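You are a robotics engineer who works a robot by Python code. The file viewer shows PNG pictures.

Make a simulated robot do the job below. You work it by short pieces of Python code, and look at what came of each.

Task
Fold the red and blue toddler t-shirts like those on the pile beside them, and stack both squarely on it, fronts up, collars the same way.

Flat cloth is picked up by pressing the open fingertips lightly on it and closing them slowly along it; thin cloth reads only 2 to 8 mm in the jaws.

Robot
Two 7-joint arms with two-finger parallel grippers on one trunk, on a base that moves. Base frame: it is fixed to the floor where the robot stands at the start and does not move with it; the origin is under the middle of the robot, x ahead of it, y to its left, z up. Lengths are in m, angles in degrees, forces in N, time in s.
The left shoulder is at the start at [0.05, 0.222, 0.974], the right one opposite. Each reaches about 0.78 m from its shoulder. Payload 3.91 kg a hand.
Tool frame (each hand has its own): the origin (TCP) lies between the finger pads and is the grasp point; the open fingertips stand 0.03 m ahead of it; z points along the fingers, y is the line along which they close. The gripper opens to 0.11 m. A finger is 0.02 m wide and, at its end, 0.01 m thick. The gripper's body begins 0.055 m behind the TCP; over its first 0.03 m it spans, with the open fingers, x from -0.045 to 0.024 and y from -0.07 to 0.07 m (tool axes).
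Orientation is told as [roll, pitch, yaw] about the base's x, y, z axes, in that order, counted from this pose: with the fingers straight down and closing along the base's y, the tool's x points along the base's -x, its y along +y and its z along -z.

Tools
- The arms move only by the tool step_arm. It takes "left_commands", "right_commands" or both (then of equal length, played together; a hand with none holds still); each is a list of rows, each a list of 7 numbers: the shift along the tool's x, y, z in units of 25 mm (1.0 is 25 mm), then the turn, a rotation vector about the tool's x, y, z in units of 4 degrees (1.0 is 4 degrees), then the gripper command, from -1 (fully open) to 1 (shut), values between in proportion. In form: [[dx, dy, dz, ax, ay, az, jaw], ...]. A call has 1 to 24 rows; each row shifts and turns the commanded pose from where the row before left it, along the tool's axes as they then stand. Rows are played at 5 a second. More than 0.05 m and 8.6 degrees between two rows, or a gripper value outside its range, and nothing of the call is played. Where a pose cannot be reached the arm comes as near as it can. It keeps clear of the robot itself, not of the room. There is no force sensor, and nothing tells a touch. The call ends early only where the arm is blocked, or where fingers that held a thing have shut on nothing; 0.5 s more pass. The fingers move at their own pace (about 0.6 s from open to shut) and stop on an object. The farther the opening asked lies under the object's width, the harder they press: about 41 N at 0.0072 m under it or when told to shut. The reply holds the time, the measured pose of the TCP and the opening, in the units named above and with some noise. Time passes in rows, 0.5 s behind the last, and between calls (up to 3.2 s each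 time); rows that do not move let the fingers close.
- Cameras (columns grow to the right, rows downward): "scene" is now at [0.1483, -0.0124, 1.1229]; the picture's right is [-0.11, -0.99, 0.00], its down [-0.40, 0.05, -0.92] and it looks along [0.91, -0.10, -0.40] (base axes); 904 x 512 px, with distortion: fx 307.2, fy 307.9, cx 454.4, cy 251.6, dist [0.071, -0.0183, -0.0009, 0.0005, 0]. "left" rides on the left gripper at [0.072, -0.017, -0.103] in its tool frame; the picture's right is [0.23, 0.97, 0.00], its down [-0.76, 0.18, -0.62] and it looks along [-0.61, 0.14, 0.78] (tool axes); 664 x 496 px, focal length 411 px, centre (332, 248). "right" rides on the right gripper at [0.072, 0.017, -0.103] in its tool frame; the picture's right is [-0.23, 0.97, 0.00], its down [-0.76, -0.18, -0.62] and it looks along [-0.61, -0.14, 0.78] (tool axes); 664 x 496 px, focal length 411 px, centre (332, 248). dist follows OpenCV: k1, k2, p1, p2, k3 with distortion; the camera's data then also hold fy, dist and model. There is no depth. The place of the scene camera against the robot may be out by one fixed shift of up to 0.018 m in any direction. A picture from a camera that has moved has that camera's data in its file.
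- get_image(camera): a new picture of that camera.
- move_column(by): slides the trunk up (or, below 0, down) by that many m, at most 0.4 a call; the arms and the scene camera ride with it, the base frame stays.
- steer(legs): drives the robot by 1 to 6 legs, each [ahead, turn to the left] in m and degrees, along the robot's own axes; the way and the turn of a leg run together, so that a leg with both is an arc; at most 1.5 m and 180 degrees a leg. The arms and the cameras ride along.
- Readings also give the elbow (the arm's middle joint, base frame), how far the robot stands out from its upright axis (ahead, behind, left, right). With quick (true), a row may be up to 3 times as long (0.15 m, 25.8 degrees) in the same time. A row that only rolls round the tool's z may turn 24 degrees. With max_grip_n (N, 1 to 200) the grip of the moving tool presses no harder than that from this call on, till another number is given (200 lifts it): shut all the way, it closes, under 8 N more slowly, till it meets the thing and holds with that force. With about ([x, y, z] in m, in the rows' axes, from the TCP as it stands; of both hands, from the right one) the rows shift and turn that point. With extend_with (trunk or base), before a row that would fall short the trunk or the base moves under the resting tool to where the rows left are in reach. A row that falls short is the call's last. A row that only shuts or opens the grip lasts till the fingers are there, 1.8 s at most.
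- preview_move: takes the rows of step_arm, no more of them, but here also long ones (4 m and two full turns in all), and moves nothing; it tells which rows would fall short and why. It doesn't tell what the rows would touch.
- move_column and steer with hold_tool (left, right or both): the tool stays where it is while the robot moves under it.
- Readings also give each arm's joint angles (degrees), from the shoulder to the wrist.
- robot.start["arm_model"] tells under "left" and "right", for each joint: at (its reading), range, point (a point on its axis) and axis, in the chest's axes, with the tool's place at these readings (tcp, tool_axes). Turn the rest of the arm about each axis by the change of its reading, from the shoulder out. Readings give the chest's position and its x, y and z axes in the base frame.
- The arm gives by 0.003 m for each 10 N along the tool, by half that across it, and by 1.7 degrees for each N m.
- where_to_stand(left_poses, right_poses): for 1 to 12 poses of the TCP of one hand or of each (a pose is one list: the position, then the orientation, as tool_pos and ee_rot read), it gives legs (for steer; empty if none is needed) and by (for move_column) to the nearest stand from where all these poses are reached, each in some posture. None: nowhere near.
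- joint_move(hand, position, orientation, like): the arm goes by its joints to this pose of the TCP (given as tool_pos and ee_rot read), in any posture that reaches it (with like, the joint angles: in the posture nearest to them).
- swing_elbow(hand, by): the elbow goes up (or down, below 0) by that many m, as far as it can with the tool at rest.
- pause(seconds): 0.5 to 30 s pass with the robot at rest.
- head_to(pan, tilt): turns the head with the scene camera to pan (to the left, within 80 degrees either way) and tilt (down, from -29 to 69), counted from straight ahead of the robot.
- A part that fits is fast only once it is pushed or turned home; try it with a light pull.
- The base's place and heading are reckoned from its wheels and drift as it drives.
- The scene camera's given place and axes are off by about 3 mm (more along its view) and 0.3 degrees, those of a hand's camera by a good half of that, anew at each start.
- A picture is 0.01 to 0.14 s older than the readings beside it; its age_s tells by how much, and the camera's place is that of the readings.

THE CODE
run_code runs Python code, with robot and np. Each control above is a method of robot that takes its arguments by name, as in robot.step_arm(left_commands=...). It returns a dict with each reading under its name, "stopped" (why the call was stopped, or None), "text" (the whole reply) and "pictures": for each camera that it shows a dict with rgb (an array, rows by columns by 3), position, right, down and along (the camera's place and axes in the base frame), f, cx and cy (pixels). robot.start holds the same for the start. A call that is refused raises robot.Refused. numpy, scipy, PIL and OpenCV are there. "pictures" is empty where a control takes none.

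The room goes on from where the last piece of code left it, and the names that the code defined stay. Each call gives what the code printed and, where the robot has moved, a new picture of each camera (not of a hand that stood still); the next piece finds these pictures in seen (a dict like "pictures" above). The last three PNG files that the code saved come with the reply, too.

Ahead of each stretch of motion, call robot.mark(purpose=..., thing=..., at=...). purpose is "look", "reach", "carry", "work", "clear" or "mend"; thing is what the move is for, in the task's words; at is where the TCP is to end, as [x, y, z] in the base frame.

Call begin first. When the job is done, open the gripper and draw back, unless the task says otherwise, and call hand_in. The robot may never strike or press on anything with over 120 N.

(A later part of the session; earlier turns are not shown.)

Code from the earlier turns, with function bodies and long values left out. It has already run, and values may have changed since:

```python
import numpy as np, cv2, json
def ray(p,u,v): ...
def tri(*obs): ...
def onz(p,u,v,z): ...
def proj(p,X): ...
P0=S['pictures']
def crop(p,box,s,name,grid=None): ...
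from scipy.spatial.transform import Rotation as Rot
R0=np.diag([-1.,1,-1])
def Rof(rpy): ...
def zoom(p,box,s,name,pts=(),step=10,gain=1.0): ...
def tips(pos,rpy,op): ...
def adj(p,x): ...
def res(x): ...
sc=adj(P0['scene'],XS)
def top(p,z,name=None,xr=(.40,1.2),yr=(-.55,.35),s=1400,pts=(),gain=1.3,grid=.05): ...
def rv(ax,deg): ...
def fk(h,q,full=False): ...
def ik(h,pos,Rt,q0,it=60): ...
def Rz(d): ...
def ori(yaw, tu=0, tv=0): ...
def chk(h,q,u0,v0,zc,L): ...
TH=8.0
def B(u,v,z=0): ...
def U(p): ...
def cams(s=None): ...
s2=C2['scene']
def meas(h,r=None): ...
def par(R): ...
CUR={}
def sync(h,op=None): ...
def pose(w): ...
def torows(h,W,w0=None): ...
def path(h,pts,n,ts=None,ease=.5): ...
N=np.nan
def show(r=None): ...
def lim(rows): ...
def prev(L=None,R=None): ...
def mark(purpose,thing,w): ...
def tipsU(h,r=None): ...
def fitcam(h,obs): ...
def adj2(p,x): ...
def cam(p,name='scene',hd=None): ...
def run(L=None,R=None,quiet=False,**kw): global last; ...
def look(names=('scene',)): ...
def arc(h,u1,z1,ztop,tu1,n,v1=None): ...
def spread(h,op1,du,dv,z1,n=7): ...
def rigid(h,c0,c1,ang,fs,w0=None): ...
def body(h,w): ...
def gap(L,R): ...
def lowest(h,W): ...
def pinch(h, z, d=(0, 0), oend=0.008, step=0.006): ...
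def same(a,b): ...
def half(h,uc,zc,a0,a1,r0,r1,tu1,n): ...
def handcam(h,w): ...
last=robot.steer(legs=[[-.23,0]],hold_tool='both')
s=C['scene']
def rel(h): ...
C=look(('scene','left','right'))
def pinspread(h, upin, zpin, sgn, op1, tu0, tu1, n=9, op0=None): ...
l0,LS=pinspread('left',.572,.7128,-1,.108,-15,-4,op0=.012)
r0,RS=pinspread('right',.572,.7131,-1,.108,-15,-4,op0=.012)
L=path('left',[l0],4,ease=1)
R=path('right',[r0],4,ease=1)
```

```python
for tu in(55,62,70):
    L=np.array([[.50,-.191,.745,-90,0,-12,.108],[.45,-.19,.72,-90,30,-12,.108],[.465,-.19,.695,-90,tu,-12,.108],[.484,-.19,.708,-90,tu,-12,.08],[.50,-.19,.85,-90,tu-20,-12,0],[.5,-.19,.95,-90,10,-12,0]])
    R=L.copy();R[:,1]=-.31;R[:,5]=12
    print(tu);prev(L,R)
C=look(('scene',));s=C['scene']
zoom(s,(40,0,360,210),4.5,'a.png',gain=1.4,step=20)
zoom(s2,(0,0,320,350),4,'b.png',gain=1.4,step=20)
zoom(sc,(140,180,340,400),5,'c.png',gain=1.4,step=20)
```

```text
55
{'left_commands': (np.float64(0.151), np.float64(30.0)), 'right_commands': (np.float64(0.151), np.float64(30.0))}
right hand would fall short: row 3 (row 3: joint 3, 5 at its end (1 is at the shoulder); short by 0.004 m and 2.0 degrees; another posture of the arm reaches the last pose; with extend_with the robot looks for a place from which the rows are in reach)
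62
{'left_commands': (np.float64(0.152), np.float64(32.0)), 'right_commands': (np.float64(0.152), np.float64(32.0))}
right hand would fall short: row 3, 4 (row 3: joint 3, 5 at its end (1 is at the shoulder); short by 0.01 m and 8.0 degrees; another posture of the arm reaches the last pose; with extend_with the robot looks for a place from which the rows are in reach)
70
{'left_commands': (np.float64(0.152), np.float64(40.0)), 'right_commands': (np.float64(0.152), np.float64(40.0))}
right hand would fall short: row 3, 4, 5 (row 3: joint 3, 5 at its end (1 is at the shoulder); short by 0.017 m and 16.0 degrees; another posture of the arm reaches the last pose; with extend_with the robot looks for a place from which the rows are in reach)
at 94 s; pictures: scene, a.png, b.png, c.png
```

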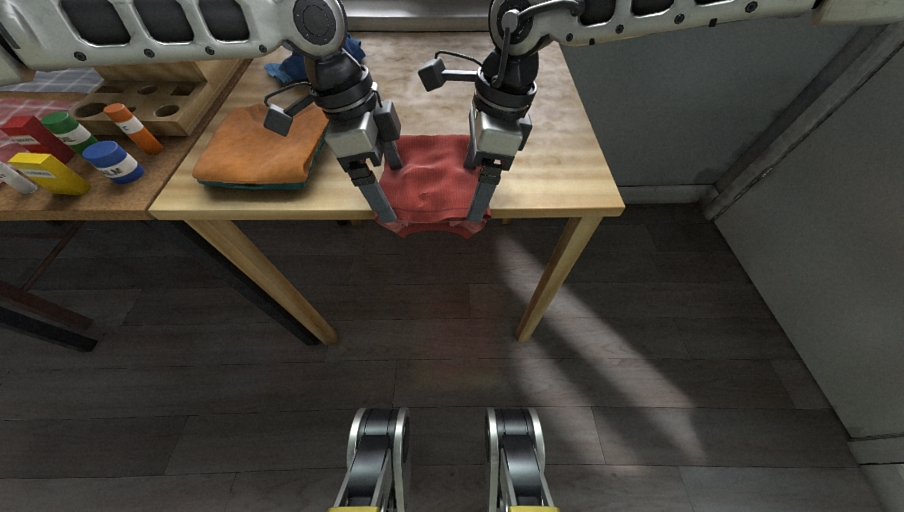

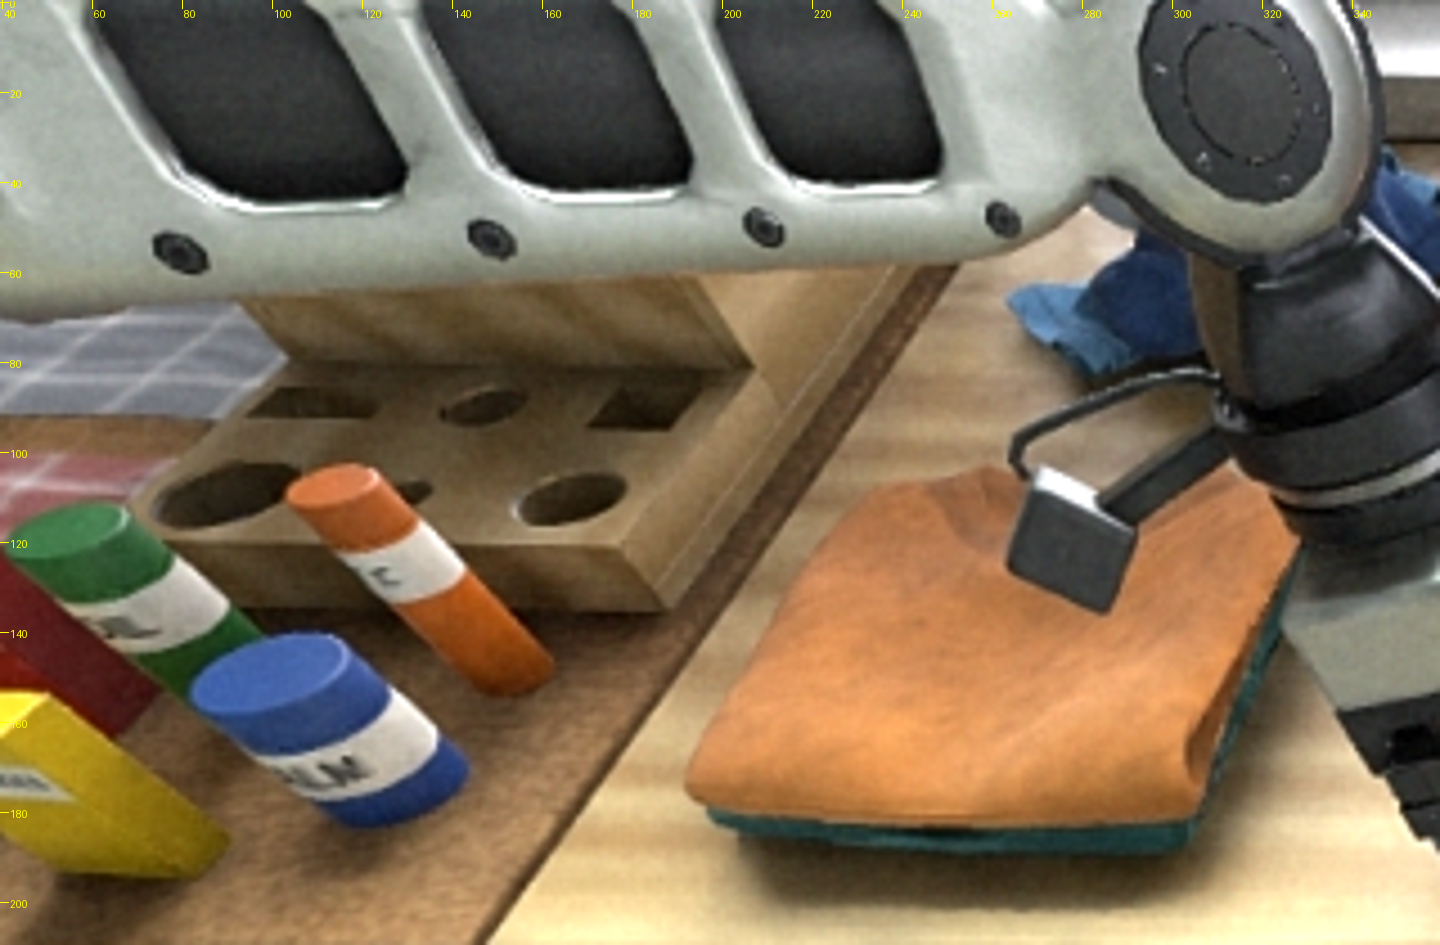

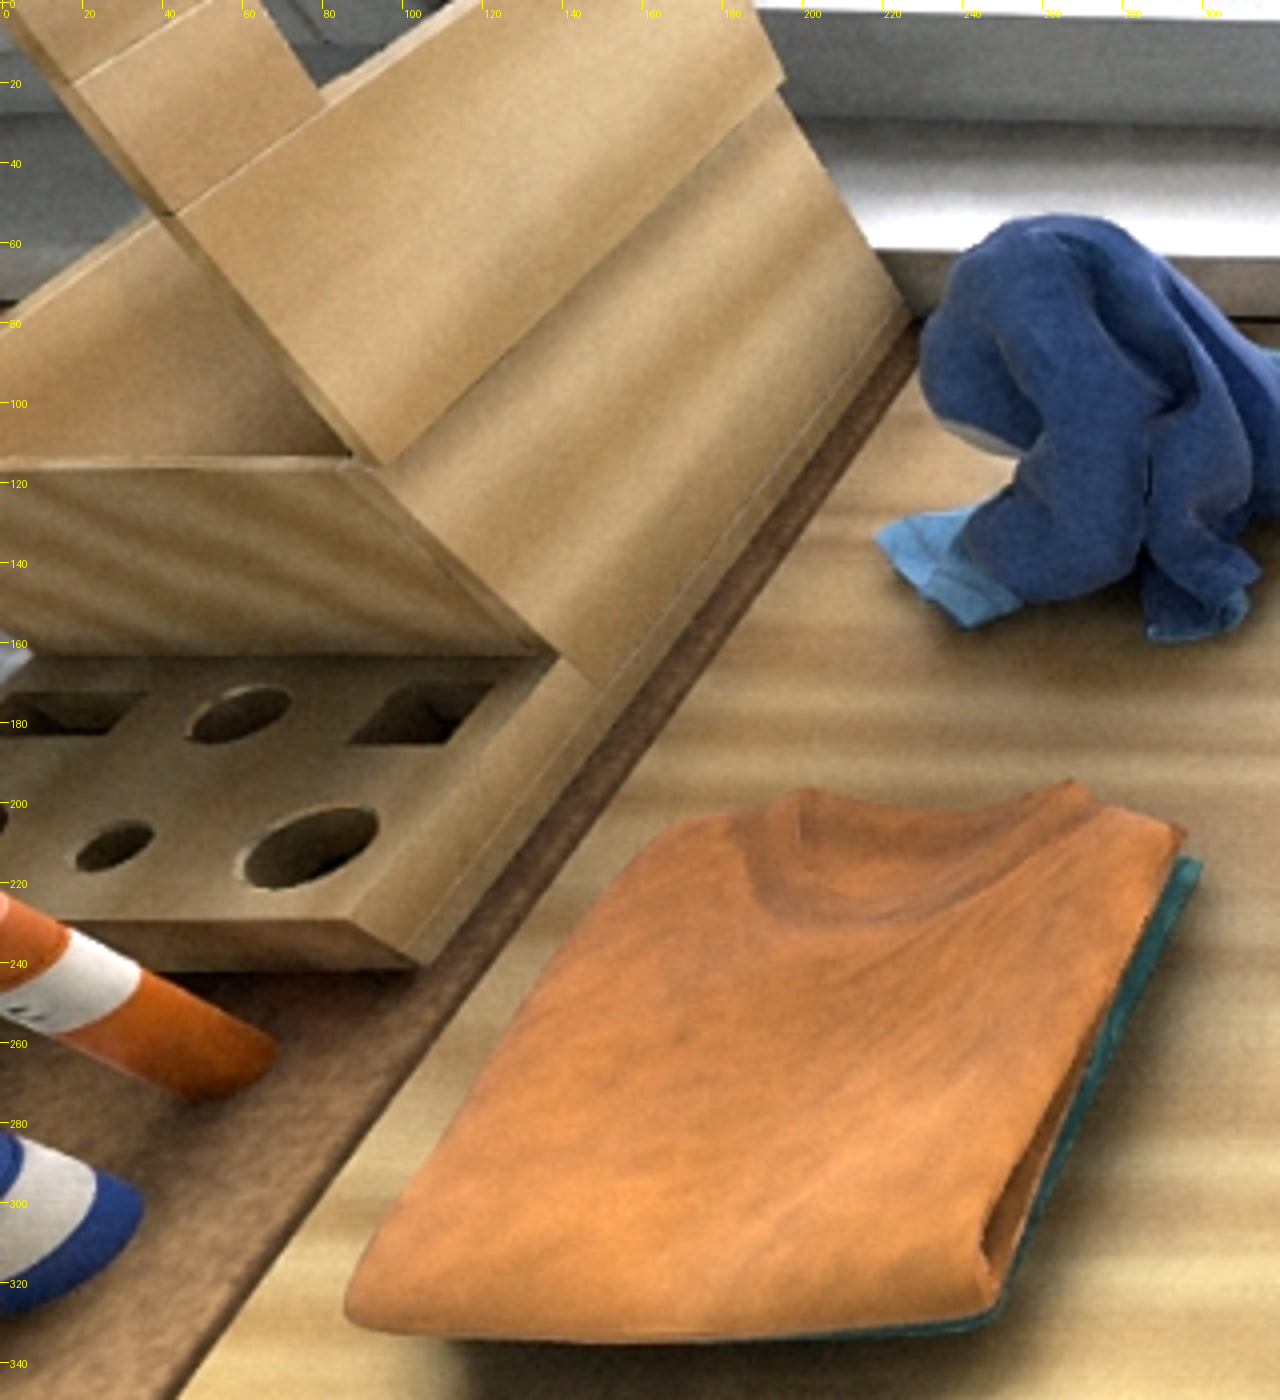

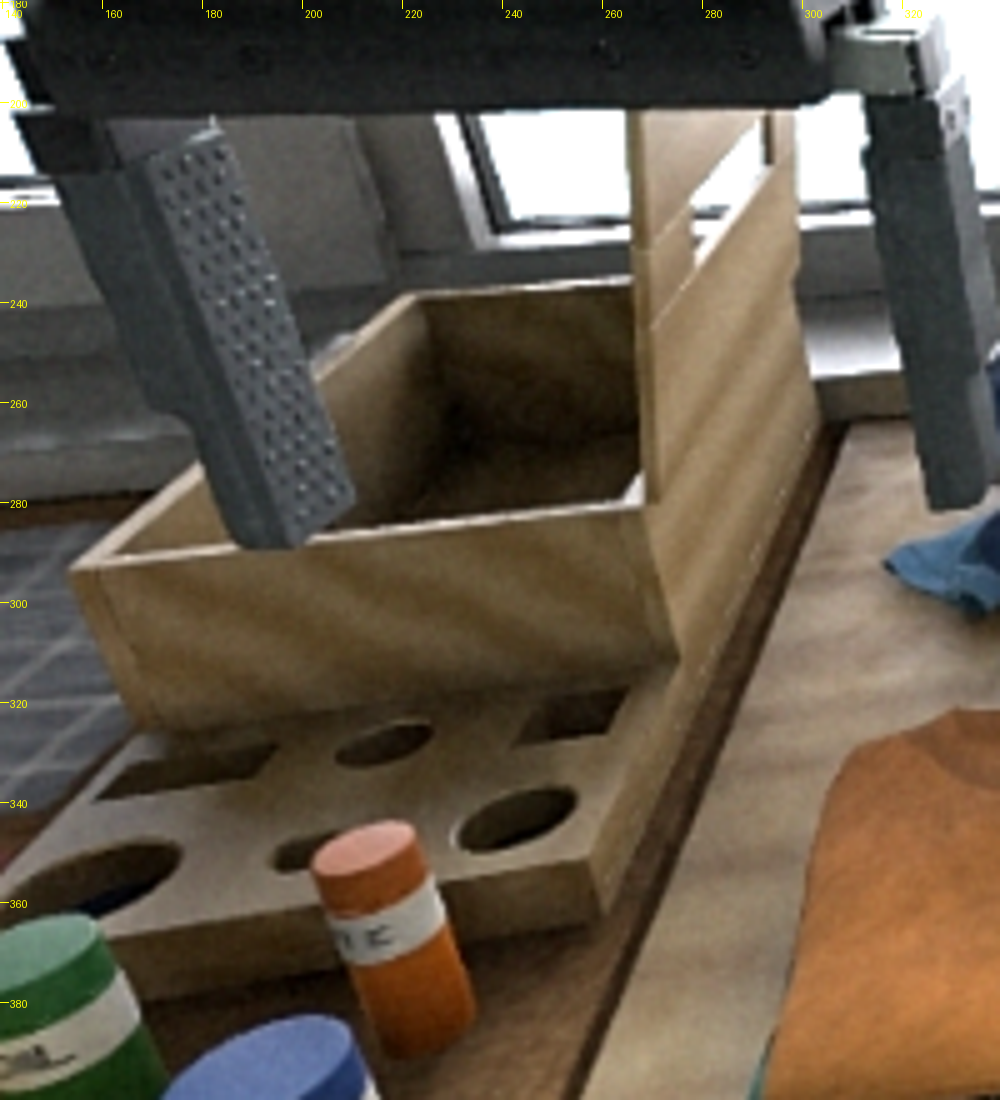

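```python
def toU(p):
    q=dict(p)
    for k in('position','right','down','along'):q[k]=U(q[k])
    return q
scU=toU(sc);L0=cam(P0['left'],'left')
for a,b in[((269,280.5),(93,117)),((269.5,245),(43,53)),((269,229),(18,21)),((258,351),(87,229)),((261,362),(106,240.5)),((298,236),(195,19))]:
    print(tri((scU,*a),(s2,*b)))
print('collar',tri((s2,267,194.5),(L0,238,273)),tri((s2,201,196),(L0,315,275.5)))
print('shoulder R',tri((s2,296,206.5),(L0,199,255)),'near L',tri((s2,87,327),(L0,362,123)),'near R',tri((s2,249,323),(L0,191,109)))
for tu,tl,tr in[(50,-12,12),(50,0,24),(45,8,32),(50,8,32),(55,8,32)]:
    L=np.array([[.50,-.191,.745,-90,0,-12,.108],[.45,-.19,.72,-90,30,tl,.108],[.465,-.19,.695,-90,tu,tl,.108],[.484,-.19,.708,-90,tu,tl,.08],[.50,-.19,.85,-90,tu-20,tl,0],[.5,-.19,.95,-90,10,tl,0]])
    R=L.copy();R[:,1]=-.31;R[:,5]=tr;R[0,5]=12
    print(tu,tl,tr,gap(L,R).min());prev(L,R)
```

```text
(array([0.7922, 0.1779, 0.8036]), [0.0006, 0.0006])
(array([0.7926, 0.1608, 0.8801]), [0.0006, 0.0006])
(array([0.7924, 0.1544, 0.912 ]), [0.0002, 0.0002])
(array([0.6652, 0.1779, 0.7304]), [0.0012, 0.0012])
(array([0.6662, 0.1789, 0.7046]), [0.001, 0.001])
(array([1.1041, 0.184 , 0.7934]), [0.0055, 0.0055])
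collar (array([ 0.7214, -0.0248,  0.7329]), [0.0015, 0.0015]) (array([0.7217, 0.0657, 0.7293]), [0.0021, 0.0021])
shoulder R (array([ 0.7006, -0.0684,  0.7299]), [0.0018, 0.0018]) near L (array([0.5309, 0.0963, 0.7324]), [0.003, 0.003]) near R (array([ 0.5342, -0.0586,  0.7229]), [0.0022, 0.0022])
50 -12 12 0.023
{'left_commands': (np.float64(0.15), np.float64(30.0)), 'right_commands': (np.float64(0.15), np.float64(30.0))}
every row is in reach
50 0 24 0.023
{'left_commands': (np.float64(0.151), np.float64(32.3)), 'right_commands': (np.float64(0.15), np.float64(32.3))}
right hand would fall short: row 3, 4 (row 3: joint 5 at its end (1 is at the shoulder); short by 0.009 m and 6.0 degrees; another posture of the arm reaches the last pose; with extend_with the robot looks for a place from which the rows are in reach)
45 8 32 0.022
{'left_commands': (np.float64(0.15), np.float64(35.9)), 'right_commands': (np.float64(0.149), np.float64(35.9))}
every row is in reach
50 8 32 0.022
{'left_commands': (np.float64(0.151), np.float64(35.9)), 'right_commands': (np.float64(0.149), np.float64(35.9))}
every row is in reach
55 8 32 0.022
{'left_commands': (np.float64(0.151), np.float64(35.9)), 'right_commands': (np.float64(0.15), np.float64(35.9))}
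every row is in reach
at 94 s; pictures: scene
```

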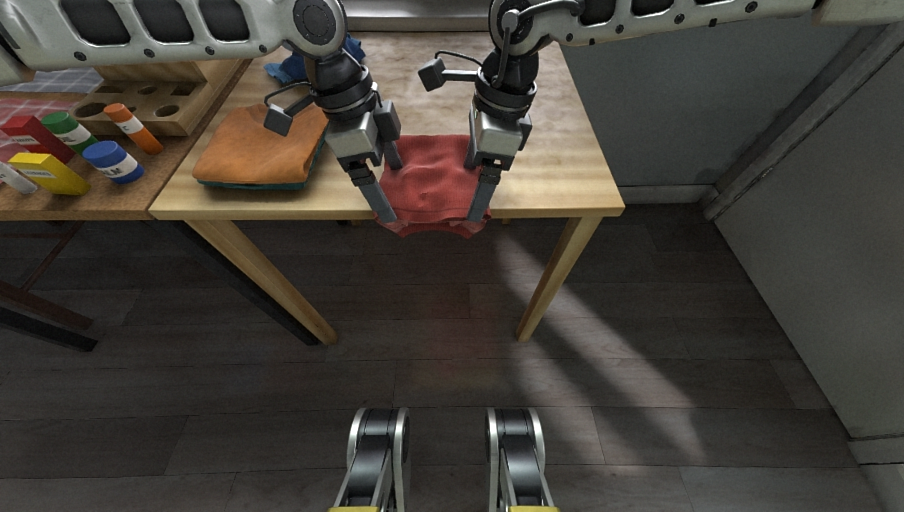

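```python
def trace(h,W,q=None,base=None,every=1,pr=True):
    q=np.array(last[h+'_joint angles'] if q is None else q,float)
    if base is None: ch=U(last['chest position']);hd=last['robot x, y, heading'][2]-TH
    else: ch=np.array(base[:3]);hd=base[3]
    out=[]
    for i,w in enumerate(W):
        p,R=pose(np.array(w,float));q,e,a=ik(h,Rz(-hd)@(p-ch),Rz(-hd)@R,q,it=30)
        P=fk(h,q,True)[2];el=Rz(hd)@P[3]+ch;wr=Rz(hd)@P[5]+ch;out.append((q,e,a,el,wr))
        if pr and (i%every==0 or i==len(W)-1):print(h[0],np.round(w[:6],3),q.round(0),'e %.3f %.1f'%(e,a),'elb',el.round(2))
    return out
LID=np.array([[u,.178+(.138-.178)*f,.80+.19*f] for u in np.arange(.79,1.1,.01) for f in np.linspace(0,1,20)]+[[u,.178,z] for u in np.arange(.79,1.1,.01) for z in np.arange(.7,.8,.01)]+[[u,.178,.73] for u in np.arange(.665,.79,.01)])
def lidgap(w,el=None,wr=None):
    A,r=body('left',w)
    if el is not None:
        A=np.vstack([A,[el+(wr-el)*f for f in np.linspace(0,1,10)]]);r=np.r_[r,[.055]*10]
    return round(float((np.linalg.norm(A[:,None]-LID[None],axis=2)-r[:,None]).min()),3)
tl,tr,tu=10,35,58
L=path('left',[[.507,-.191,.742,N,0,-11,.108],[.455,-.193,.722,N,28,0,N],[.455,-.195,.695,N,tu,tl,N],[.482,-.195,.703,N,tu,tl,N]],18,ts=[.13,.47,.82,1],ease=.2)
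R=path('right',[[.507,-.309,.742,N,0,13,.108],[.455,-.315,.722,N,28,25,N],[.455,-.32,.695,N,tu,tr,N],[.480,-.304,.703,N,tu,tr,N]],18,ts=[.13,.47,.82,1],ease=.2)
print(gap(L,R));trace('right',R,every=2);trace('left',L,every=6);prev(L,R)
for base in[(.29,-.12,.975,0),(.29,-.17,.975,12),(.30,-.2,.975,20)]:
    print(base)
    WL=[[.53,.075,.95,-90,0,tl,0],[.62,.075,.88,-90,-15,tl,0],[.695,.075,.755,-90,-25,tl,0],[.725,.07,.775,-90,-25,tl,.03]]
    WR=[[w[0],-.034,w[2],w[3],w[4],tr,0] for w in WL]
    o=trace('left',WL,q=[95,25,-100,90,100,-75,-30],base=base);print([lidgap(w,x[3],x[4]) for w,x in zip(WL,o)])
    trace('right',WR,q=[100,20,-110,80,-70,65,-30],base=base)
```

```text
[0.022 0.022 0.023 0.024 0.027 0.031 0.033 0.034 0.033 0.032 0.03  0.029
 0.028 0.027 0.027 0.023 0.018 0.012]
r [  0.512  -0.309   0.729 -90.143  -2.97   12.253] [  97.   24. -105.   88.  -74.   69.  -31.] e 0.000 0.0 elb [ 0.37 -0.59  1.  ]
r [  0.505  -0.309   0.742 -90.143   0.836  13.24 ] [ 93.  28. -98.  95. -82.  71. -26.] e 0.000 0.0 elb [ 0.36 -0.61  0.99]
r [  0.487  -0.311   0.738 -90.143   8.647  16.469] [ 90.  35. -95. 108. -95.  67. -18.] e 0.000 0.0 elb [ 0.35 -0.64  0.97]
r [  0.463  -0.313   0.729 -90.143  19.641  21.497] [  84.   42.  -94.  122. -114.   61.   -9.] e 0.000 0.0 elb [ 0.32 -0.67  0.95]
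r [  0.455  -0.316   0.72  -90.143  30.73   26.   ] [  73.   48.  -91.  130. -135.   58.   -6.] e 0.000 0.0 elb [ 0.29 -0.69  0.91]
r [  0.455  -0.318   0.708 -90.143  44.109  30.545] [  45.   51.  -73.  133. -158.   53.  -16.] e 0.000 0.0 elb [ 0.24 -0.7   0.83]
r [  0.455  -0.32    0.698 -90.143  55.203  34.118] [  -4.   26.  -26.  132. -156.   52.  -69.] e 0.000 0.0 elb [ 0.09 -0.61  0.7 ]
r [  0.456  -0.319   0.695 -90.143  58.     35.   ] [ -12.   11.  -15.  131. -150.   55.  -92.] e 0.000 0.0 elb [ 0.05 -0.53  0.68]
r [  0.471  -0.31    0.699 -90.143  58.     35.   ] [  -9.    7.  -15.  128. -151.   58.  -93.] e 0.000 0.0 elb [ 0.07 -0.51  0.68]
r [  0.48   -0.304   0.703 -90.143  58.     35.   ] [  -7.    7.  -16.  127. -152.   58.  -92.] e 0.000 0.0 elb [ 0.08 -0.51  0.68]
l [  0.512  -0.191   0.729 -90.049  -2.97  -11.923] [ 90.  32. -95.  92.  98. -75. -30.] e 0.000 0.0 elb [0.37 0.1  0.97]
l [  0.463  -0.192   0.729 -90.049  19.641  -3.217] [ 90.  34. -98. 121.  66. -80.   2.] e 0.000 0.0 elb [0.37 0.11 0.97]
l [  0.455  -0.195   0.698 -90.049  55.203   9.101] [  89.   10. -125.  126.   29. -105.   42.] e 0.000 0.0 elb [ 0.4  -0.01  0.96]
l [  0.482  -0.195   0.703 -90.049  58.     10.   ] [  90.   11. -124.  122.   27. -103.   40.] e 0.000 0.0 elb [ 0.4  -0.    0.96]
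{'left_commands': (np.float64(0.016), np.float64(7.3)), 'right_commands': (np.float64(0.016), np.float64(7.3))}
every row is in reach
(0.29, -0.12, 0.975, 0)
l [ 5.3e-01  7.5e-02  9.5e-01 -9.0e+01  0.0e+00  1.0e+01] [ 138.   50.  -93.  131.  134. -105.   -8.] e 0.000 0.0 elb [0.48 0.32 1.13]
l [ 6.2e-01  7.5e-02  8.8e-01 -9.0e+01 -1.5e+01  1.0e+01] [ 125.   42. -109.  112.  124. -101.  -26.] e 0.000 0.0 elb [0.54 0.29 1.1 ]
l [ 6.95e-01  7.50e-02  7.55e-01 -9.00e+01 -2.50e+01  1.00e+01] [ 102.   32. -113.   87.  114.  -98.  -41.] e 0.000 0.0 elb [0.6  0.24 1.02]
l [ 7.25e-01  7.00e-02  7.75e-01 -9.00e+01 -2.50e+01  1.00e+01] [ 103.   27. -113.   77.  116. -102.  -46.] e 0.000 0.0 elb [0.61 0.22 1.03]
[0.207, 0.095, 0.017, -0.005]
r [ 5.3e-01 -3.4e-02  9.5e-01 -9.0e+01  0.0e+00  3.5e+01] [124.  24. -85. 125. -62.  53.  15.] e 0.000 0.0 elb [ 0.57 -0.45  1.13]
r [ 6.2e-01 -3.4e-02  8.8e-01 -9.0e+01 -1.5e+01  3.5e+01] [103.  24. -89. 107. -58.  59.  -7.] e 0.000 0.0 elb [ 0.61 -0.44  1.04]
r [ 6.95e-01 -3.40e-02  7.55e-01 -9.00e+01 -2.50e+01  3.50e+01] [ 84.  17. -92.  81. -57.  65. -28.] e 0.000 0.0 elb [ 0.63 -0.41  0.94]
r [ 7.25e-01 -3.40e-02  7.75e-01 -9.00e+01 -2.50e+01  3.50e+01] [ 85.  14. -89.  72. -55.  71. -31.] e 0.000 0.0 elb [ 0.63 -0.39  0.95]
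(0.29, -0.17, 0.975, 12)
l [ 5.3e-01  7.5e-02  9.5e-01 -9.0e+01  0.0e+00  1.0e+01] [ 137.   47.  -98.  125.  127. -104.  -26.] e 0.000 0.0 elb [0.4  0.29 1.13]
l [ 6.2e-01  7.5e-02  8.8e-01 -9.0e+01 -1.5e+01  1.0e+01] [ 123.   33. -111.  102.  122. -101.  -41.] e 0.000 0.0 elb [0.48 0.25 1.11]
l [ 6.95e-01  7.50e-02  7.55e-01 -9.00e+01 -2.50e+01  1.00e+01] [ 101.   19. -114.   73.  114. -100.  -55.] e 0.000 0.0 elb [0.55 0.19 1.02]
l [ 7.25e-01  7.00e-02  7.75e-01 -9.00e+01 -2.50e+01  1.00e+01] [ 102.   13. -114.   61.  115. -104.  -60.] e 0.000 0.0 elb [0.57 0.16 1.03]
[0.207, 0.095, 0.017, -0.005]
r [ 5.3e-01 -3.4e-02  9.5e-01 -9.0e+01  0.0e+00  3.5e+01] [127.  24. -87. 126. -68.  53.  28.] e 0.000 0.0 elb [ 0.63 -0.43  1.14]
r [ 6.2e-01 -3.4e-02  8.8e-01 -9.0e+01 -1.5e+01  3.5e+01] [105.  29. -91. 111. -64.  55.   5.] e 0.000 0.0 elb [ 0.67 -0.45  1.04]
r [ 6.95e-01 -3.40e-02  7.55e-01 -9.00e+01 -2.50e+01  3.50e+01] [ 84.  26. -92.  89. -61.  59. -19.] e 0.000 0.0 elb [ 0.68 -0.43  0.94]
r [ 7.25e-01 -3.40e-02  7.75e-01 -9.00e+01 -2.50e+01  3.50e+01] [ 84.  24. -88.  81. -59.  65. -22.] e 0.000 0.0 elb [ 0.68 -0.42  0.95]
(0.3, -0.2, 0.975, 20)
l [ 5.3e-01  7.5e-02  9.5e-01 -9.0e+01  0.0e+00  1.0e+01] [ 136.   45.  -99.  121.  124. -102.  -35.] e 0.000 0.0 elb [0.35 0.26 1.13]
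l [ 6.2e-01  7.5e-02  8.8e-01 -9.0e+01 -1.5e+01  1.0e+01] [ 123.   27. -111.   96.  121. -100.  -49.] e 0.000 0.0 elb [0.45 0.22 1.12]
l [ 6.95e-01  7.50e-02  7.55e-01 -9.00e+01 -2.50e+01  1.00e+01] [ 100.   10. -114.   65.  113. -101.  -63.] e 0.000 0.0 elb [0.53 0.16 1.02]
l [ 7.25e-01  7.00e-02  7.75e-01 -9.00e+01 -2.50e+01  1.00e+01] [ 100.    4. -113.   51.  113. -106.  -69.] e 0.000 0.0 elb [0.55 0.13 1.02]
[0.207, 0.095, 0.017, -0.005]
r [ 5.3e-01 -3.4e-02  9.5e-01 -9.0e+01  0.0e+00  3.5e+01] [129.  24. -88. 127. -72.  54.  38.] e 0.000 0.0 elb [ 0.66 -0.42  1.15]
r [ 6.2e-01 -3.4e-02  8.8e-01 -9.0e+01 -1.5e+01  3.5e+01] [106.  34. -92. 116. -69.  53.  15.] e 0.000 0.0 elb [ 0.71 -0.45  1.05]
r [ 6.95e-01 -3.40e-02  7.55e-01 -9.00e+01 -2.50e+01  3.50e+01] [ 84.  33. -92.  96. -65.  54. -11.] e 0.000 0.0 elb [ 0.72 -0.44  0.95]
r [ 7.25e-01 -3.40e-02  7.75e-01 -9.00e+01 -2.50e+01  3.50e+01] [ 84.  32. -88.  89. -62.  60. -14.] e 0.000 0.0 elb [ 0.72 -0.44  0.95]
at 94 s; pictures: scene
```

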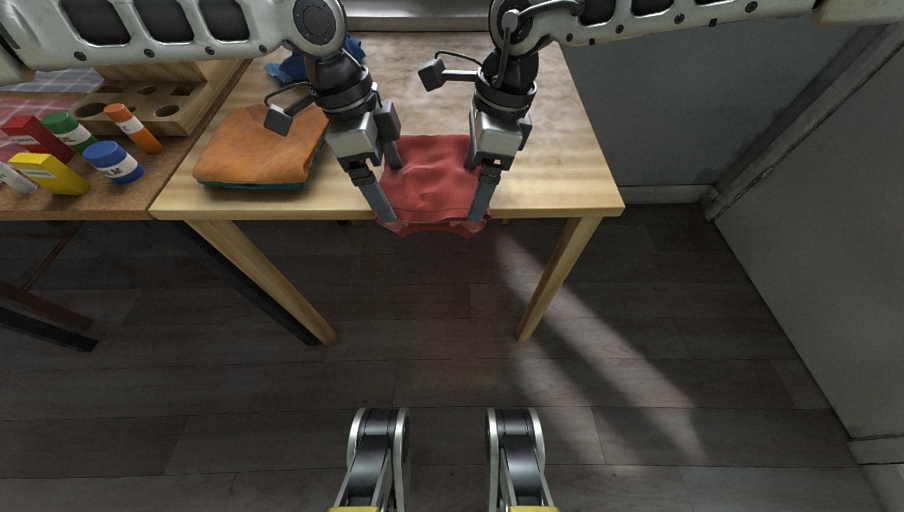

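```python
def w_of(h,q,op=.108):
    ch=U(last['chest position']);hd=last['robot x, y, heading'][2]-TH
    p,R=fk(h,q);p=Rz(hd)@p+ch;R=Rz(hd)@R
    return np.r_[p+.03*R[:,2],par(R),op]
tl,tr,tu=16,23,65
wl=np.array([.42,-.185,.70,-90,tu,tl,.108]);wr0=np.array([.47,-.36,.77,-90,12,14,.108]);wr1=np.array([.41,-.36,.715,90,tu,tr,.108])
qa=trace('right',[wr0])[0][0]
qb=trace('right',[wr1],q=[qa[0],qa[1],qa[2],qa[3],20,-55,20])[0][0]
for f in np.linspace(0,1,9):
    w=w_of('right',qa+(qb-qa)*f);print(w[:6].round(3),gap([wl],[w]),lowest('right',[w]))
WL=[[.482,-.192,.705,-90,tu,tl,.08],[.49,-.192,.85,-90,35,tl,0],[.47,-.192,.95,-90,0,tl,0]];WR=[[w[0],-.306,w[2],90,w[4],tr,w[6]] for w in WL]
print(gap(WL,WR));trace('right',WR,q=qb);trace('left',WL)
base=(.29,-.17,.975,10)
WL=[[.53,.077,.95,-90,0,tl,0],[.62,.077,.88,-90,-15,tl,0],[.695,.077,.755,-90,-28,tl,0],[.725,.072,.775,-90,-28,tl,.03]]
WR=[[w[0],-.037,w[2],90,w[4],tr,0] for w in WL]
o=trace('left',WL,q=[95,25,-100,90,100,-75,-30],base=base);print([lidgap(w,x[3],x[4]) for w,x in zip(WL,o)])
trace('right',WR,q=[100,20,-110,80,100,-65,-30],base=base);
```

```text
r [  0.47  -0.36   0.77 -90.    12.    14.  ] [ 106.   43. -107.  117.  -90.   62.  -18.] e 0.000 0.0 elb [ 0.31 -0.67  1.03]
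r [ 0.41  -0.36   0.715 90.    65.    23.   ] [  56.   57. -110.  142.  -32.  -65.   14.] e 0.007 0.6 elb [ 0.23 -0.72  0.87]
[  0.47  -0.36   0.77 -90.    12.    14.  ] [0.1] [0.828]
[  0.425  -0.303   0.754 -96.876   4.08   31.373] [0.032] [0.805]
[   0.391   -0.258    0.76  -107.026   -0.986   48.18 ] [-0.024] [0.774]
[   0.375   -0.23     0.778 -125.689    2.135   63.499] [-0.011] [0.755]
[   0.378   -0.22     0.795 -169.627   30.259   73.177] [0.01] [0.743]
[  0.395  -0.23    0.8   135.375  69.205  68.264] [0.03] [0.733]
[  0.414  -0.259   0.786 110.28   78.041  54.667] [0.037] [0.721]
[ 0.424 -0.303  0.754 97.86  74.034 39.147] [0.055] [0.703]
[ 0.414 -0.359  0.71  89.767 65.594 23.226] [0.082] [0.678]
[0.028 0.028 0.028]
r [ 0.482 -0.306  0.705 90.    65.    23.   ] [ 56.  43. -98. 129. -18. -63.   7.] e 0.000 0.0 elb [ 0.28 -0.68  0.84]
r [ 0.49  -0.306  0.85  90.    35.    23.   ] [ 89.  42. -80. 127.  64. -70. -10.] e 0.000 0.0 elb [ 0.32 -0.67  0.97]
r [ 0.47  -0.306  0.95  90.     0.    23.   ] [105.  32. -76.  95. 115. -89. -22.] e 0.000 0.0 elb [ 0.34 -0.63  1.05]
l [  0.482  -0.192   0.705 -90.     65.     16.   ] [  90.    3. -129.  118.   30. -111.   48.] e 0.000 0.0 elb [ 0.4  -0.04  0.96]
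l [  0.49   -0.192   0.85  -90.     35.     16.   ] [ 119.   16. -108.  116.   80.  -92.   13.] e 0.000 0.0 elb [0.36 0.02 1.11]
l [  0.47   -0.192   0.95  -90.      0.     16.   ] [ 129.   12. -107.   83.  122. -103.  -25.] e 0.000 0.0 elb [0.34 0.   1.16]
l [ 5.3e-01  7.7e-02  9.5e-01 -9.0e+01  0.0e+00  1.6e+01] [ 141.   45. -101.  127.  127. -105.  -23.] e 0.000 0.0 elb [0.41 0.28 1.15]
l [ 6.2e-01  7.7e-02  8.8e-01 -9.0e+01 -1.5e+01  1.6e+01] [ 126.   32. -114.  104.  121. -102.  -39.] e 0.000 0.0 elb [0.49 0.23 1.12]
l [ 6.95e-01  7.70e-02  7.55e-01 -9.00e+01 -2.80e+01  1.60e+01] [ 102.   17. -118.   72.  114. -103.  -55.] e 0.000 0.0 elb [0.57 0.18 1.03]
l [ 7.25e-01  7.20e-02  7.75e-01 -9.00e+01 -2.80e+01  1.60e+01] [ 102.   11. -118.   61.  115. -107.  -61.] e 0.000 0.0 elb [0.58 0.15 1.03]
[0.209, 0.103, 0.017, 0.005]
r [ 5.3e-01 -3.7e-02  9.5e-01  9.0e+01  0.0e+00  2.3e+01] [122.  15. -81. 115. 116. -70.  25.] e 0.000 0.0 elb [ 0.63 -0.39  1.13]
r [ 6.2e-01 -3.7e-02  8.8e-01  9.0e+01 -1.5e+01  2.3e+01] [101.  19. -83. 101. 115. -74.   5.] e 0.000 0.0 elb [ 0.67 -0.41  1.03]
r [ 6.95e-01 -3.70e-02  7.55e-01  9.00e+01 -2.80e+01  2.30e+01] [ 81.  15. -84.  75. 114. -78. -17.] e 0.000 0.0 elb [ 0.67 -0.39  0.93]
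r [ 7.25e-01 -3.70e-02  7.75e-01  9.00e+01 -2.80e+01  2.30e+01] [ 82.  12. -80.  66. 114. -84. -21.] e 0.000 0.0 elb [ 0.67 -0.37  0.94]
at 94 s; pictures: none, as the robot has not moved
```

```python
tl,tr,tu=6,13,66
wl=np.array([.47,-.185,.75,-90,15,-5,.108]);wr0=np.array([.47,-.43,.78,-90,5,10,.108]);wr1=np.array([.45,-.42,.78,90,32,10,.108])
qa=trace('right',[wr0])[0][0]
qb=trace('right',[wr1],q=[qa[0],qa[1],qa[2],qa[3],55,-65,-10])[0][0]
for f in np.linspace(0,1,9):
    w=w_of('right',qa+(qb-qa)*f);print(w[:6].round(3),gap([wl],[w]),lowest('right',[w]))
base=(.27,-.15,.975,8)
for tup in(-15,-20):
  WL=[[.62,.077,.88,-90,-10,tl,0],[.695,.077,.755,-90,tup,tl,0],[.715,.075,.765,-90,tup,tl,.03],[.715,.07,.80,-90,tup+10,tl,.03]]
  o=trace('left',WL,q=[95,25,-100,90,100,-75,-30],base=base,pr=False);print(tup,[lidgap(w,x[3],x[4]) for w,x in zip(WL,o)])
```

```text
r [  0.47  -0.43   0.78 -90.     5.    10.  ] [ 107.   50. -106.  113.  -80.   72.  -32.] e 0.000 0.0 elb [ 0.29 -0.7   1.03]
r [ 0.45 -0.42  0.78 90.   32.   10.  ] [  98.   60. -101.  139.   59.  -69.   -8.] e 0.000 0.0 elb [ 0.25 -0.73  0.99]
[  0.47  -0.43   0.78 -90.     5.    10.  ] [0.128] [0.85]
[  0.436  -0.343   0.807 -97.237  -0.536  33.806] [0.107] [0.851]
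[   0.423   -0.282    0.86  -111.705   -0.653   55.635] [0.049] [0.858]
[   0.436   -0.253    0.915 -151.05    22.243   71.548] [0.016] [0.871]
[  0.47   -0.256   0.948 143.18   69.585  68.717] [0.025] [0.88]
[  0.507  -0.282   0.943 115.226  77.099  53.922] [0.072] [0.878]
[  0.525  -0.322   0.902 102.88   67.16   38.32 ] [0.104] [0.862]
[ 0.507 -0.37   0.839 95.312 51.051 23.714] [0.14] [0.833]
[ 0.45 -0.42  0.78 90.   32.   10.  ] [0.169] [0.815]
-15 [0.096, 0.036, 0.021, 0.048]
-20 [0.096, 0.027, 0.008, 0.035]
at 94 s; pictures: none, as the robot has not moved
```

```python
g=robot.get_image(camera='scene');print(g['text']);last=g if 'left_tool_pos' in g else last
show();print(CUR)
L=path('left',[[.508,-.191,.742,N,0,-11,.108],[.455,-.189,.725,N,28,-3,N],[.435,-.188,.70,N,60,tl,N]],13,ts=[.17,.6,1],ease=.2)
R=path('right',[[.508,-.311,.745,N,-2,12,.108],[.495,-.39,.775,N,2,11,N],[.485,-.48,.785,N,5,10,N]],13,ts=[.17,.6,1],ease=.2)
print(gap(L,R));prev(L,R)
wr1=np.array([.47,-.47,.785,90,30,10,.108])
qa=trace('right',R,pr=False)[-1][0]
qb=trace('right',[wr1],q=[qa[0],qa[1],qa[2],qa[3],55,-65,-10])[0][0]
for f in np.linspace(0,1,9):
    w=w_of('right',qa+(qb-qa)*f);print(w[:6].round(3),gap([L[-1]],[w]),lowest('right',[w]))
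```

```text
taken
left tip [ 0.5134 -0.1904  0.7172] d_mm [0.3 0.4 0.3] ang [-90.   -4.  -12.1] open 0.1084 q [91.1, 31.2, -99.4, 90.7, 100.7, -72.6, -31.2] elb [0.37 0.09 0.98]
right tip [ 0.5131 -0.3089  0.7178] d_mm [-0.  -0.2  0.6] ang [-90.1  -4.   12. ] open 0.1076 q [100.5, 21.9, -113.0, 86.4, -68.0, 63.9, -33.8] elb [ 0.37 -0.58  1.02]
t 93.6 stopped None chest [ 0.049 -0.259  0.974] hd -1.2
{'left': array([  0.51314372,  -0.19083116,   0.71691563, -90.0490144 ,
        -4.        , -12.17386142,   0.108     ]), 'right': array([  0.51314372,  -0.30870326,   0.71721563, -90.14299511,
        -4.        ,  12.10484901,   0.108     ])}
[0.021 0.022 0.026 0.035 0.047 0.068 0.092 0.114 0.136 0.159 0.181 0.202
 0.221]
{'left_commands': (np.float64(0.017), np.float64(6.7)), 'right_commands': (np.float64(0.02), np.float64(0.8))}
every row is in reach
r [ 0.47  -0.47   0.785 90.    30.    10.   ] [ 92.  69. -92. 133.  67. -67. -25.] e 0.000 0.0 elb [ 0.21 -0.76  0.98]
[  0.485  -0.48    0.785 -90.143   5.     10.   ] [0.221] [0.855]
[  0.463  -0.389   0.818 -96.18    2.95   35.632] [0.134] [0.863]
[   0.458   -0.327    0.88  -113.001    8.228   58.848] [0.103] [0.876]
[   0.478   -0.305    0.943 -166.332   46.868   72.447] [0.158] [0.894]
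[  0.516  -0.317   0.98  135.353  87.199  63.039] [0.208] [0.903]
[  0.554  -0.352   0.973 114.169  86.885  46.493] [0.211] [0.897]
[  0.569  -0.396   0.924 102.922  73.202  31.503] [0.205] [0.875]
[ 0.542 -0.436  0.852 95.169 53.393 19.457] [0.197] [0.843]
[ 0.47  -0.47   0.785 90.    30.    10.   ] [0.194] [0.823]
at 94 s; pictures: scene
```

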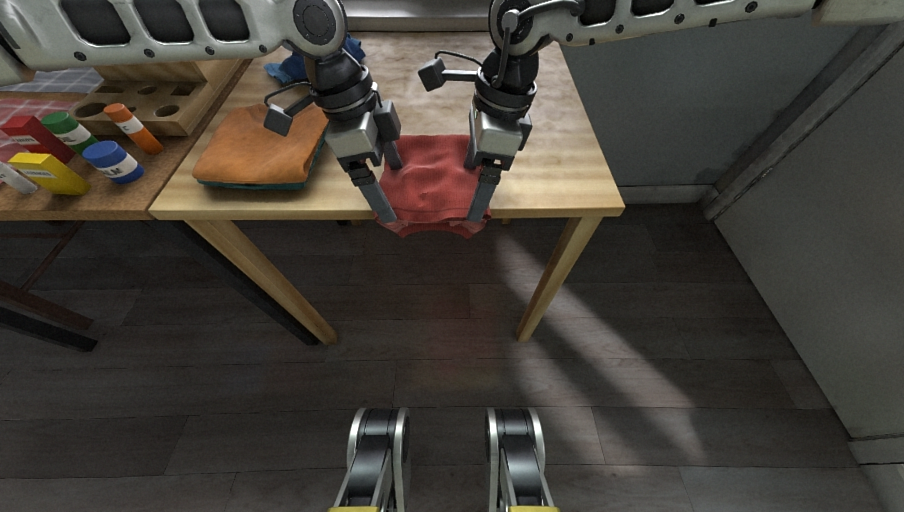

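```python
mark('reach','folded red t-shirt: shoulder edge',[.482,-.19,.706,-90,66,6,0])
run(L,R)
def jm(h,w,like):
    global last
    p,Rm=pose(np.array(w,float));Rb=Rz(TH)@Rm
    rpy=Rot.from_matrix(Rb@R0.T).as_euler('xyz',degrees=True)
    last=robot.joint_move(hand=h,position=[float(x) for x in B(*p)],orientation=[float(x) for x in rpy],like=[float(x) for x in like])
    CUR[h]=np.array(w,float);print(last['text'].split('\n')[0]);show()
qn=np.array(last['right_joint angles'])
qb=trace('right',[wr1],q=[qn[0],qn[1],qn[2],qn[3],60,-65,-20])[0][0]
jm('right',wr1,qb)
```

```text
left tip [ 0.4349 -0.1886  0.6998] d_mm [-0.1 -0.6 -0.2] ang [-90.1  60.1   6.2] open 0.1084 q [85.7, 10.4, -128.1, 131.0, 19.9, -111.6, 45.1] elb [ 0.4  -0.01  0.94]
right tip [ 0.4847 -0.4795  0.7845] d_mm [-0.3  0.5 -0.5] ang [-90.   5.  10.] open 0.1076 q [114.5, 54.8, -116.0, 108.7, -75.4, 69.6, -42.7] elb [ 0.26 -0.72  1.04]
t 97.4 stopped None chest [ 0.049 -0.259  0.975] hd -1.2
r [ 0.47  -0.47   0.785 90.    30.    10.   ] [ 102.   69. -104.  133.   68.  -63.  -23.] e 0.000 0.0 elb [ 0.21 -0.75  1.  ]
time_s: 101.2
left tip [ 0.4351 -0.1885  0.6996] d_mm [ 0.1 -0.5 -0.4] ang [-90.2  59.9   6.2] open 0.1084 q [85.7, 10.5, -128.1, 130.9, 20.0, -111.4, 45.0] elb [ 0.4  -0.01  0.94]
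right tip [ 0.4698 -0.4701  0.7854] d_mm [-0.2 -0.1  0.4] ang [90.  29.8 10.2] open 0.1076 q [100.0, 68.9, -101.6, 133.3, 67.8, -63.9, -23.6] elb [ 0.21 -0.75  0.99]
t 101.2 stopped None chest [ 0.049 -0.259  0.975] hd -1.2
at 101 s; pictures: scene, right, left
```

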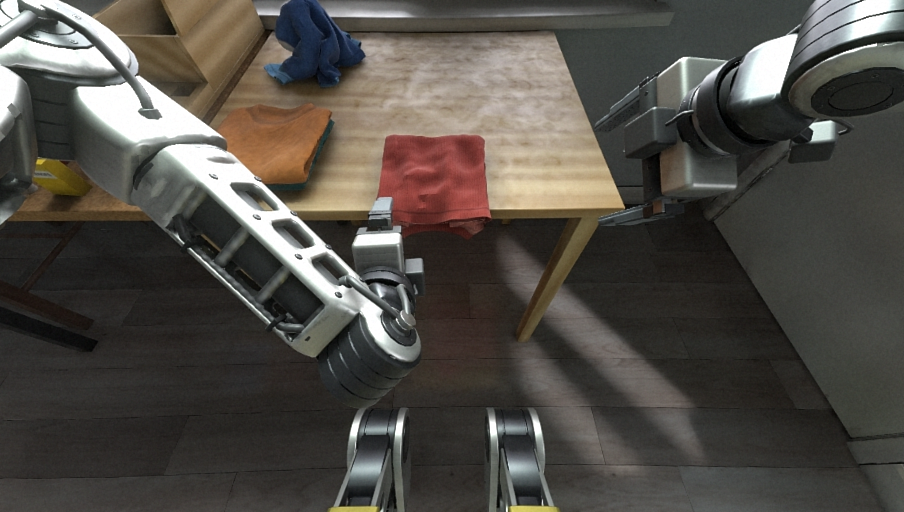

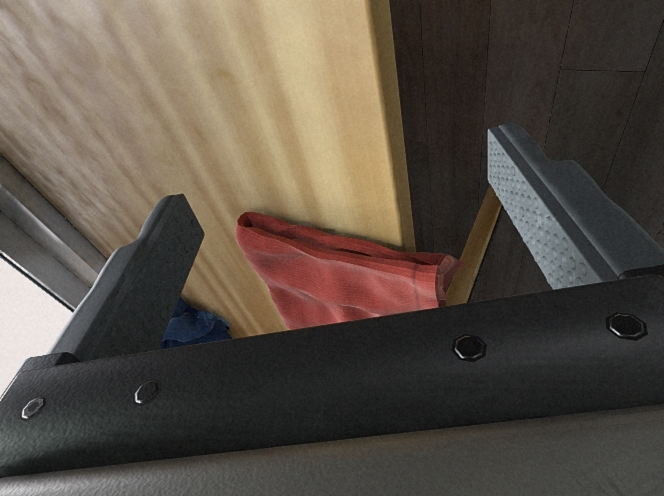

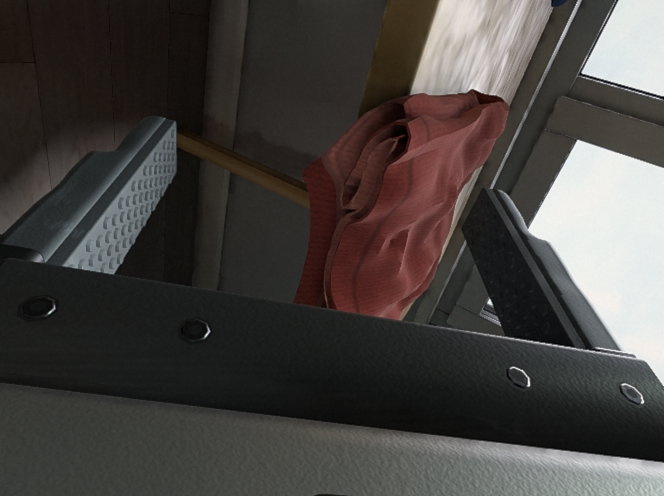

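```python
R=path('right',[[.455,-.385,.735,N,48,12,N],[.448,-.318,.702,N,61,13,N],[.484,-.309,.704,N,62,13,.095]],16,ts=[.36,.72,1],ease=.3)
L=path('left',[[.436,-.188,.70,N,60,6,N],[.448,-.189,.70,N,61,6,N],[.485,-.190,.704,N,62,6,.095]],16,ts=[.5,.72,1],ease=.3)
print(gap(L,R).min());prev(L,R)
pv=robot.preview_move(left_commands=torows('left',L),right_commands=torows('right',R))['text']
if 'every row is in reach' in pv:
    run(L,R)
```

```text
0.036
{'left_commands': (np.float64(0.008), np.float64(0.4)), 'right_commands': (np.float64(0.02), np.float64(3.3))}
every row is in reach
left tip [ 0.4854 -0.1899  0.7035] d_mm [ 0.4  0.1 -0.5] ang [-90.4  62.2   6. ] open 0.0946 q [89.1, 13.3, -128.1, 124.7, 18.1, -102.9, 40.9] elb [0.4  0.01 0.96]
right tip [ 0.4839 -0.3096  0.7041] d_mm [-0.1 -0.6  0.1] ang [90.1 62.1 12.6] open 0.095 q [68.7, 33.5, -109.5, 128.6, -7.9, -81.5, 15.3] elb [ 0.33 -0.64  0.87]
t 104.9 stopped None chest [ 0.049 -0.259  0.974] hd -1.2
at 105 s; pictures: scene, right, left
```

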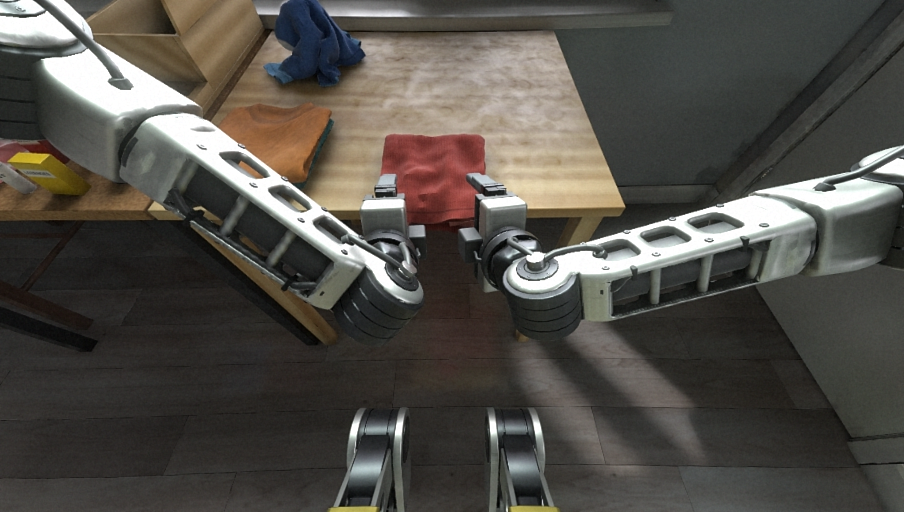

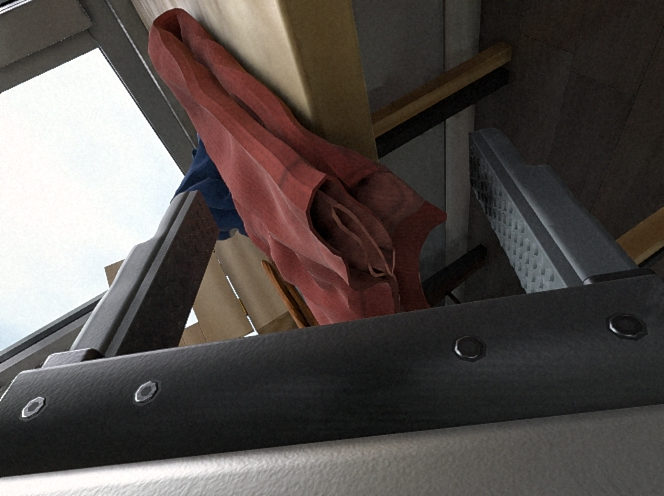

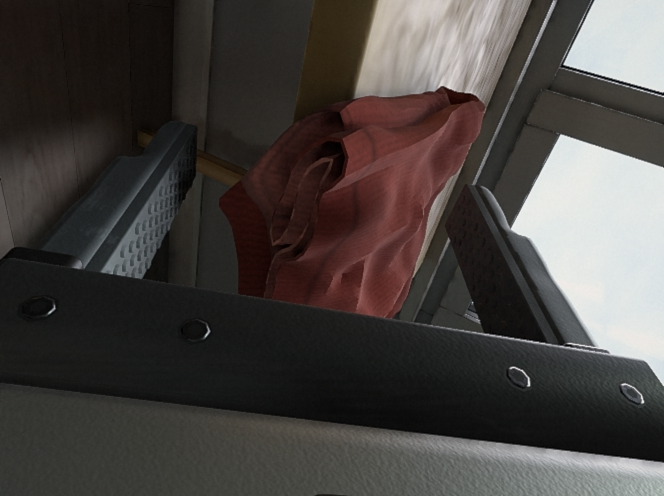

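```python
def flatgrip(h,du=0):
    W=path(h,[[.503+du,N,.704,N,N,N,.095],[.497+du,N,.712,N,N,N,.066],[.491+du,N,.719,N,N,N,.040],[.490+du,N,.719,N,N,N,.024]],10,ts=[.25,.55,.8,1],ease=0)
    W[1:,6]=W[:-1,6].copy();e=W[-1].copy();e[6]=0
    return np.vstack([W,e,e])
mark('reach','folded red t-shirt: shoulder edge',[.49,-.19,.719,-90,62,6,0])
run(flatgrip('left'),flatgrip('right',-.002))
```

```text
left tip [ 0.4896 -0.1898  0.7183] d_mm [-0.4  0.2 -0.7] ang [-90.2  62.1   6.2] open 0.006 q [91.4, 13.9, -126.5, 125.8, 20.5, -102.6, 40.0] elb [0.4  0.01 0.97]
right tip [ 0.4884 -0.3096  0.7192] d_mm [ 0.4 -0.6  0.2] ang [90.1 62.1 12.9] open 0.0062 q [71.1, 34.0, -108.6, 129.9, -5.1, -81.2, 14.6] elb [ 0.33 -0.64  0.88]
t 112.8 stopped None chest [ 0.049 -0.259  0.974] hd -1.2
at 113 s; pictures: scene, right, left
```

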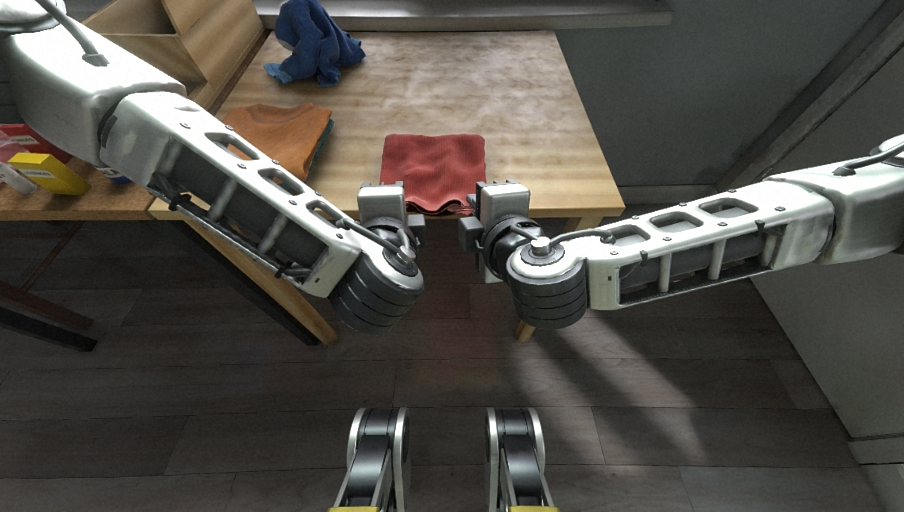

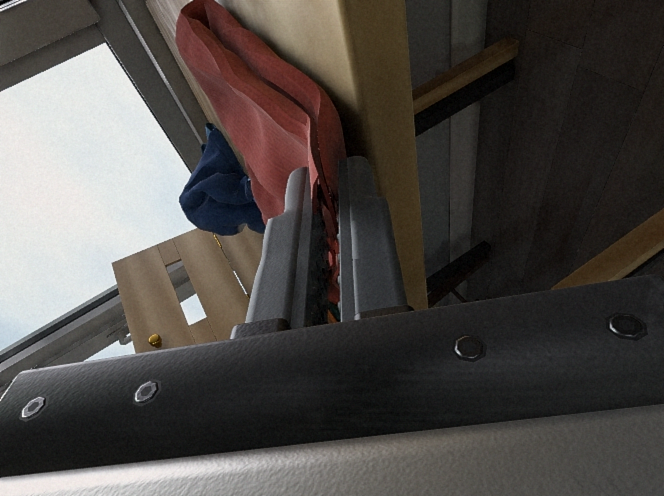

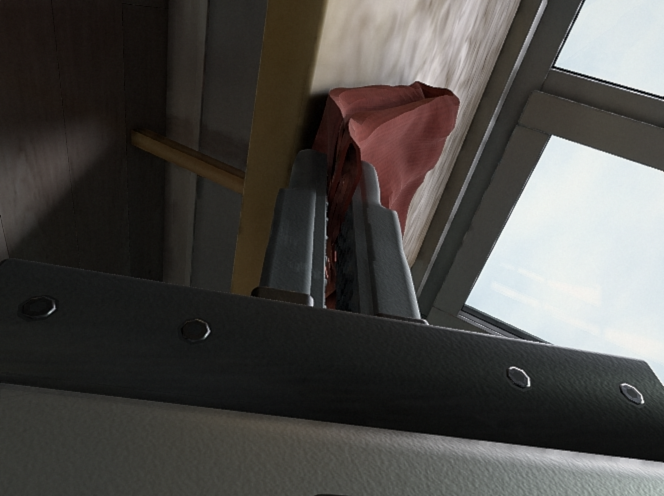

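```python
show()
L=path('left',[[.505,N,.78,N,48,N,N],[.515,N,.86,N,25,N,N],[.47,N,.915,N,10,N,N],[.37,N,.925,N,0,N,N]],18,ts=[.24,.52,.75,1],ease=.4)
R=L.copy();R[:,1]=CUR['right'][1];R[:,3]=CUR['right'][3];R[:,5]=CUR['right'][5];R[:,0]-=.002*np.linspace(1,0,18)
print(gap(L,R).min());prev(L,R)
pv=robot.preview_move(left_commands=torows('left',L),right_commands=torows('right',R))['text']
if 'every row is in reach' in pv:
    mark('carry','folded red t-shirt to the pile',[.69,.078,.755,-90,-15,6,0])
    run(L,R)
```

```text
left tip [ 0.4896 -0.1898  0.7183] d_mm [-0.4  0.2 -0.7] ang [-90.2  62.1   6.2] open 0.006 q [91.4, 13.9, -126.5, 125.8, 20.5, -102.6, 40.0] elb [0.4  0.01 0.97]
right tip [ 0.4884 -0.3096  0.7192] d_mm [ 0.4 -0.6  0.2] ang [90.1 62.1 12.9] open 0.0062 q [71.1, 34.0, -108.6, 129.9, -5.1, -81.2, 14.6] elb [ 0.33 -0.64  0.88]
t 112.8 stopped None chest [ 0.049 -0.259  0.974] hd -1.2
0.036
{'left_commands': (np.float64(0.022), np.float64(5.8)), 'right_commands': (np.float64(0.022), np.float64(5.8))}
every row is in reach
left tip [ 0.3695 -0.1902  0.9245] d_mm [-0.5 -0.2 -0.5] ang [-90.1   0.    6.1] open 0.0054 q [118.0, 26.4, -85.6, 112.0, 119.6, -101.7, -0.8] elb [0.35 0.07 1.1 ]
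right tip [ 0.3705 -0.3092  0.9251] d_mm [ 0.5 -0.2  0.1] ang [89.7  0.4 13. ] open 0.006 q [104.5, 32.3, -71.4, 116.2, 113.6, -94.3, -1.5] elb [ 0.34 -0.63  1.05]
t 116.9 stopped None chest [ 0.049 -0.259  0.975] hd -1.2
at 117 s; pictures: scene, right, left
```

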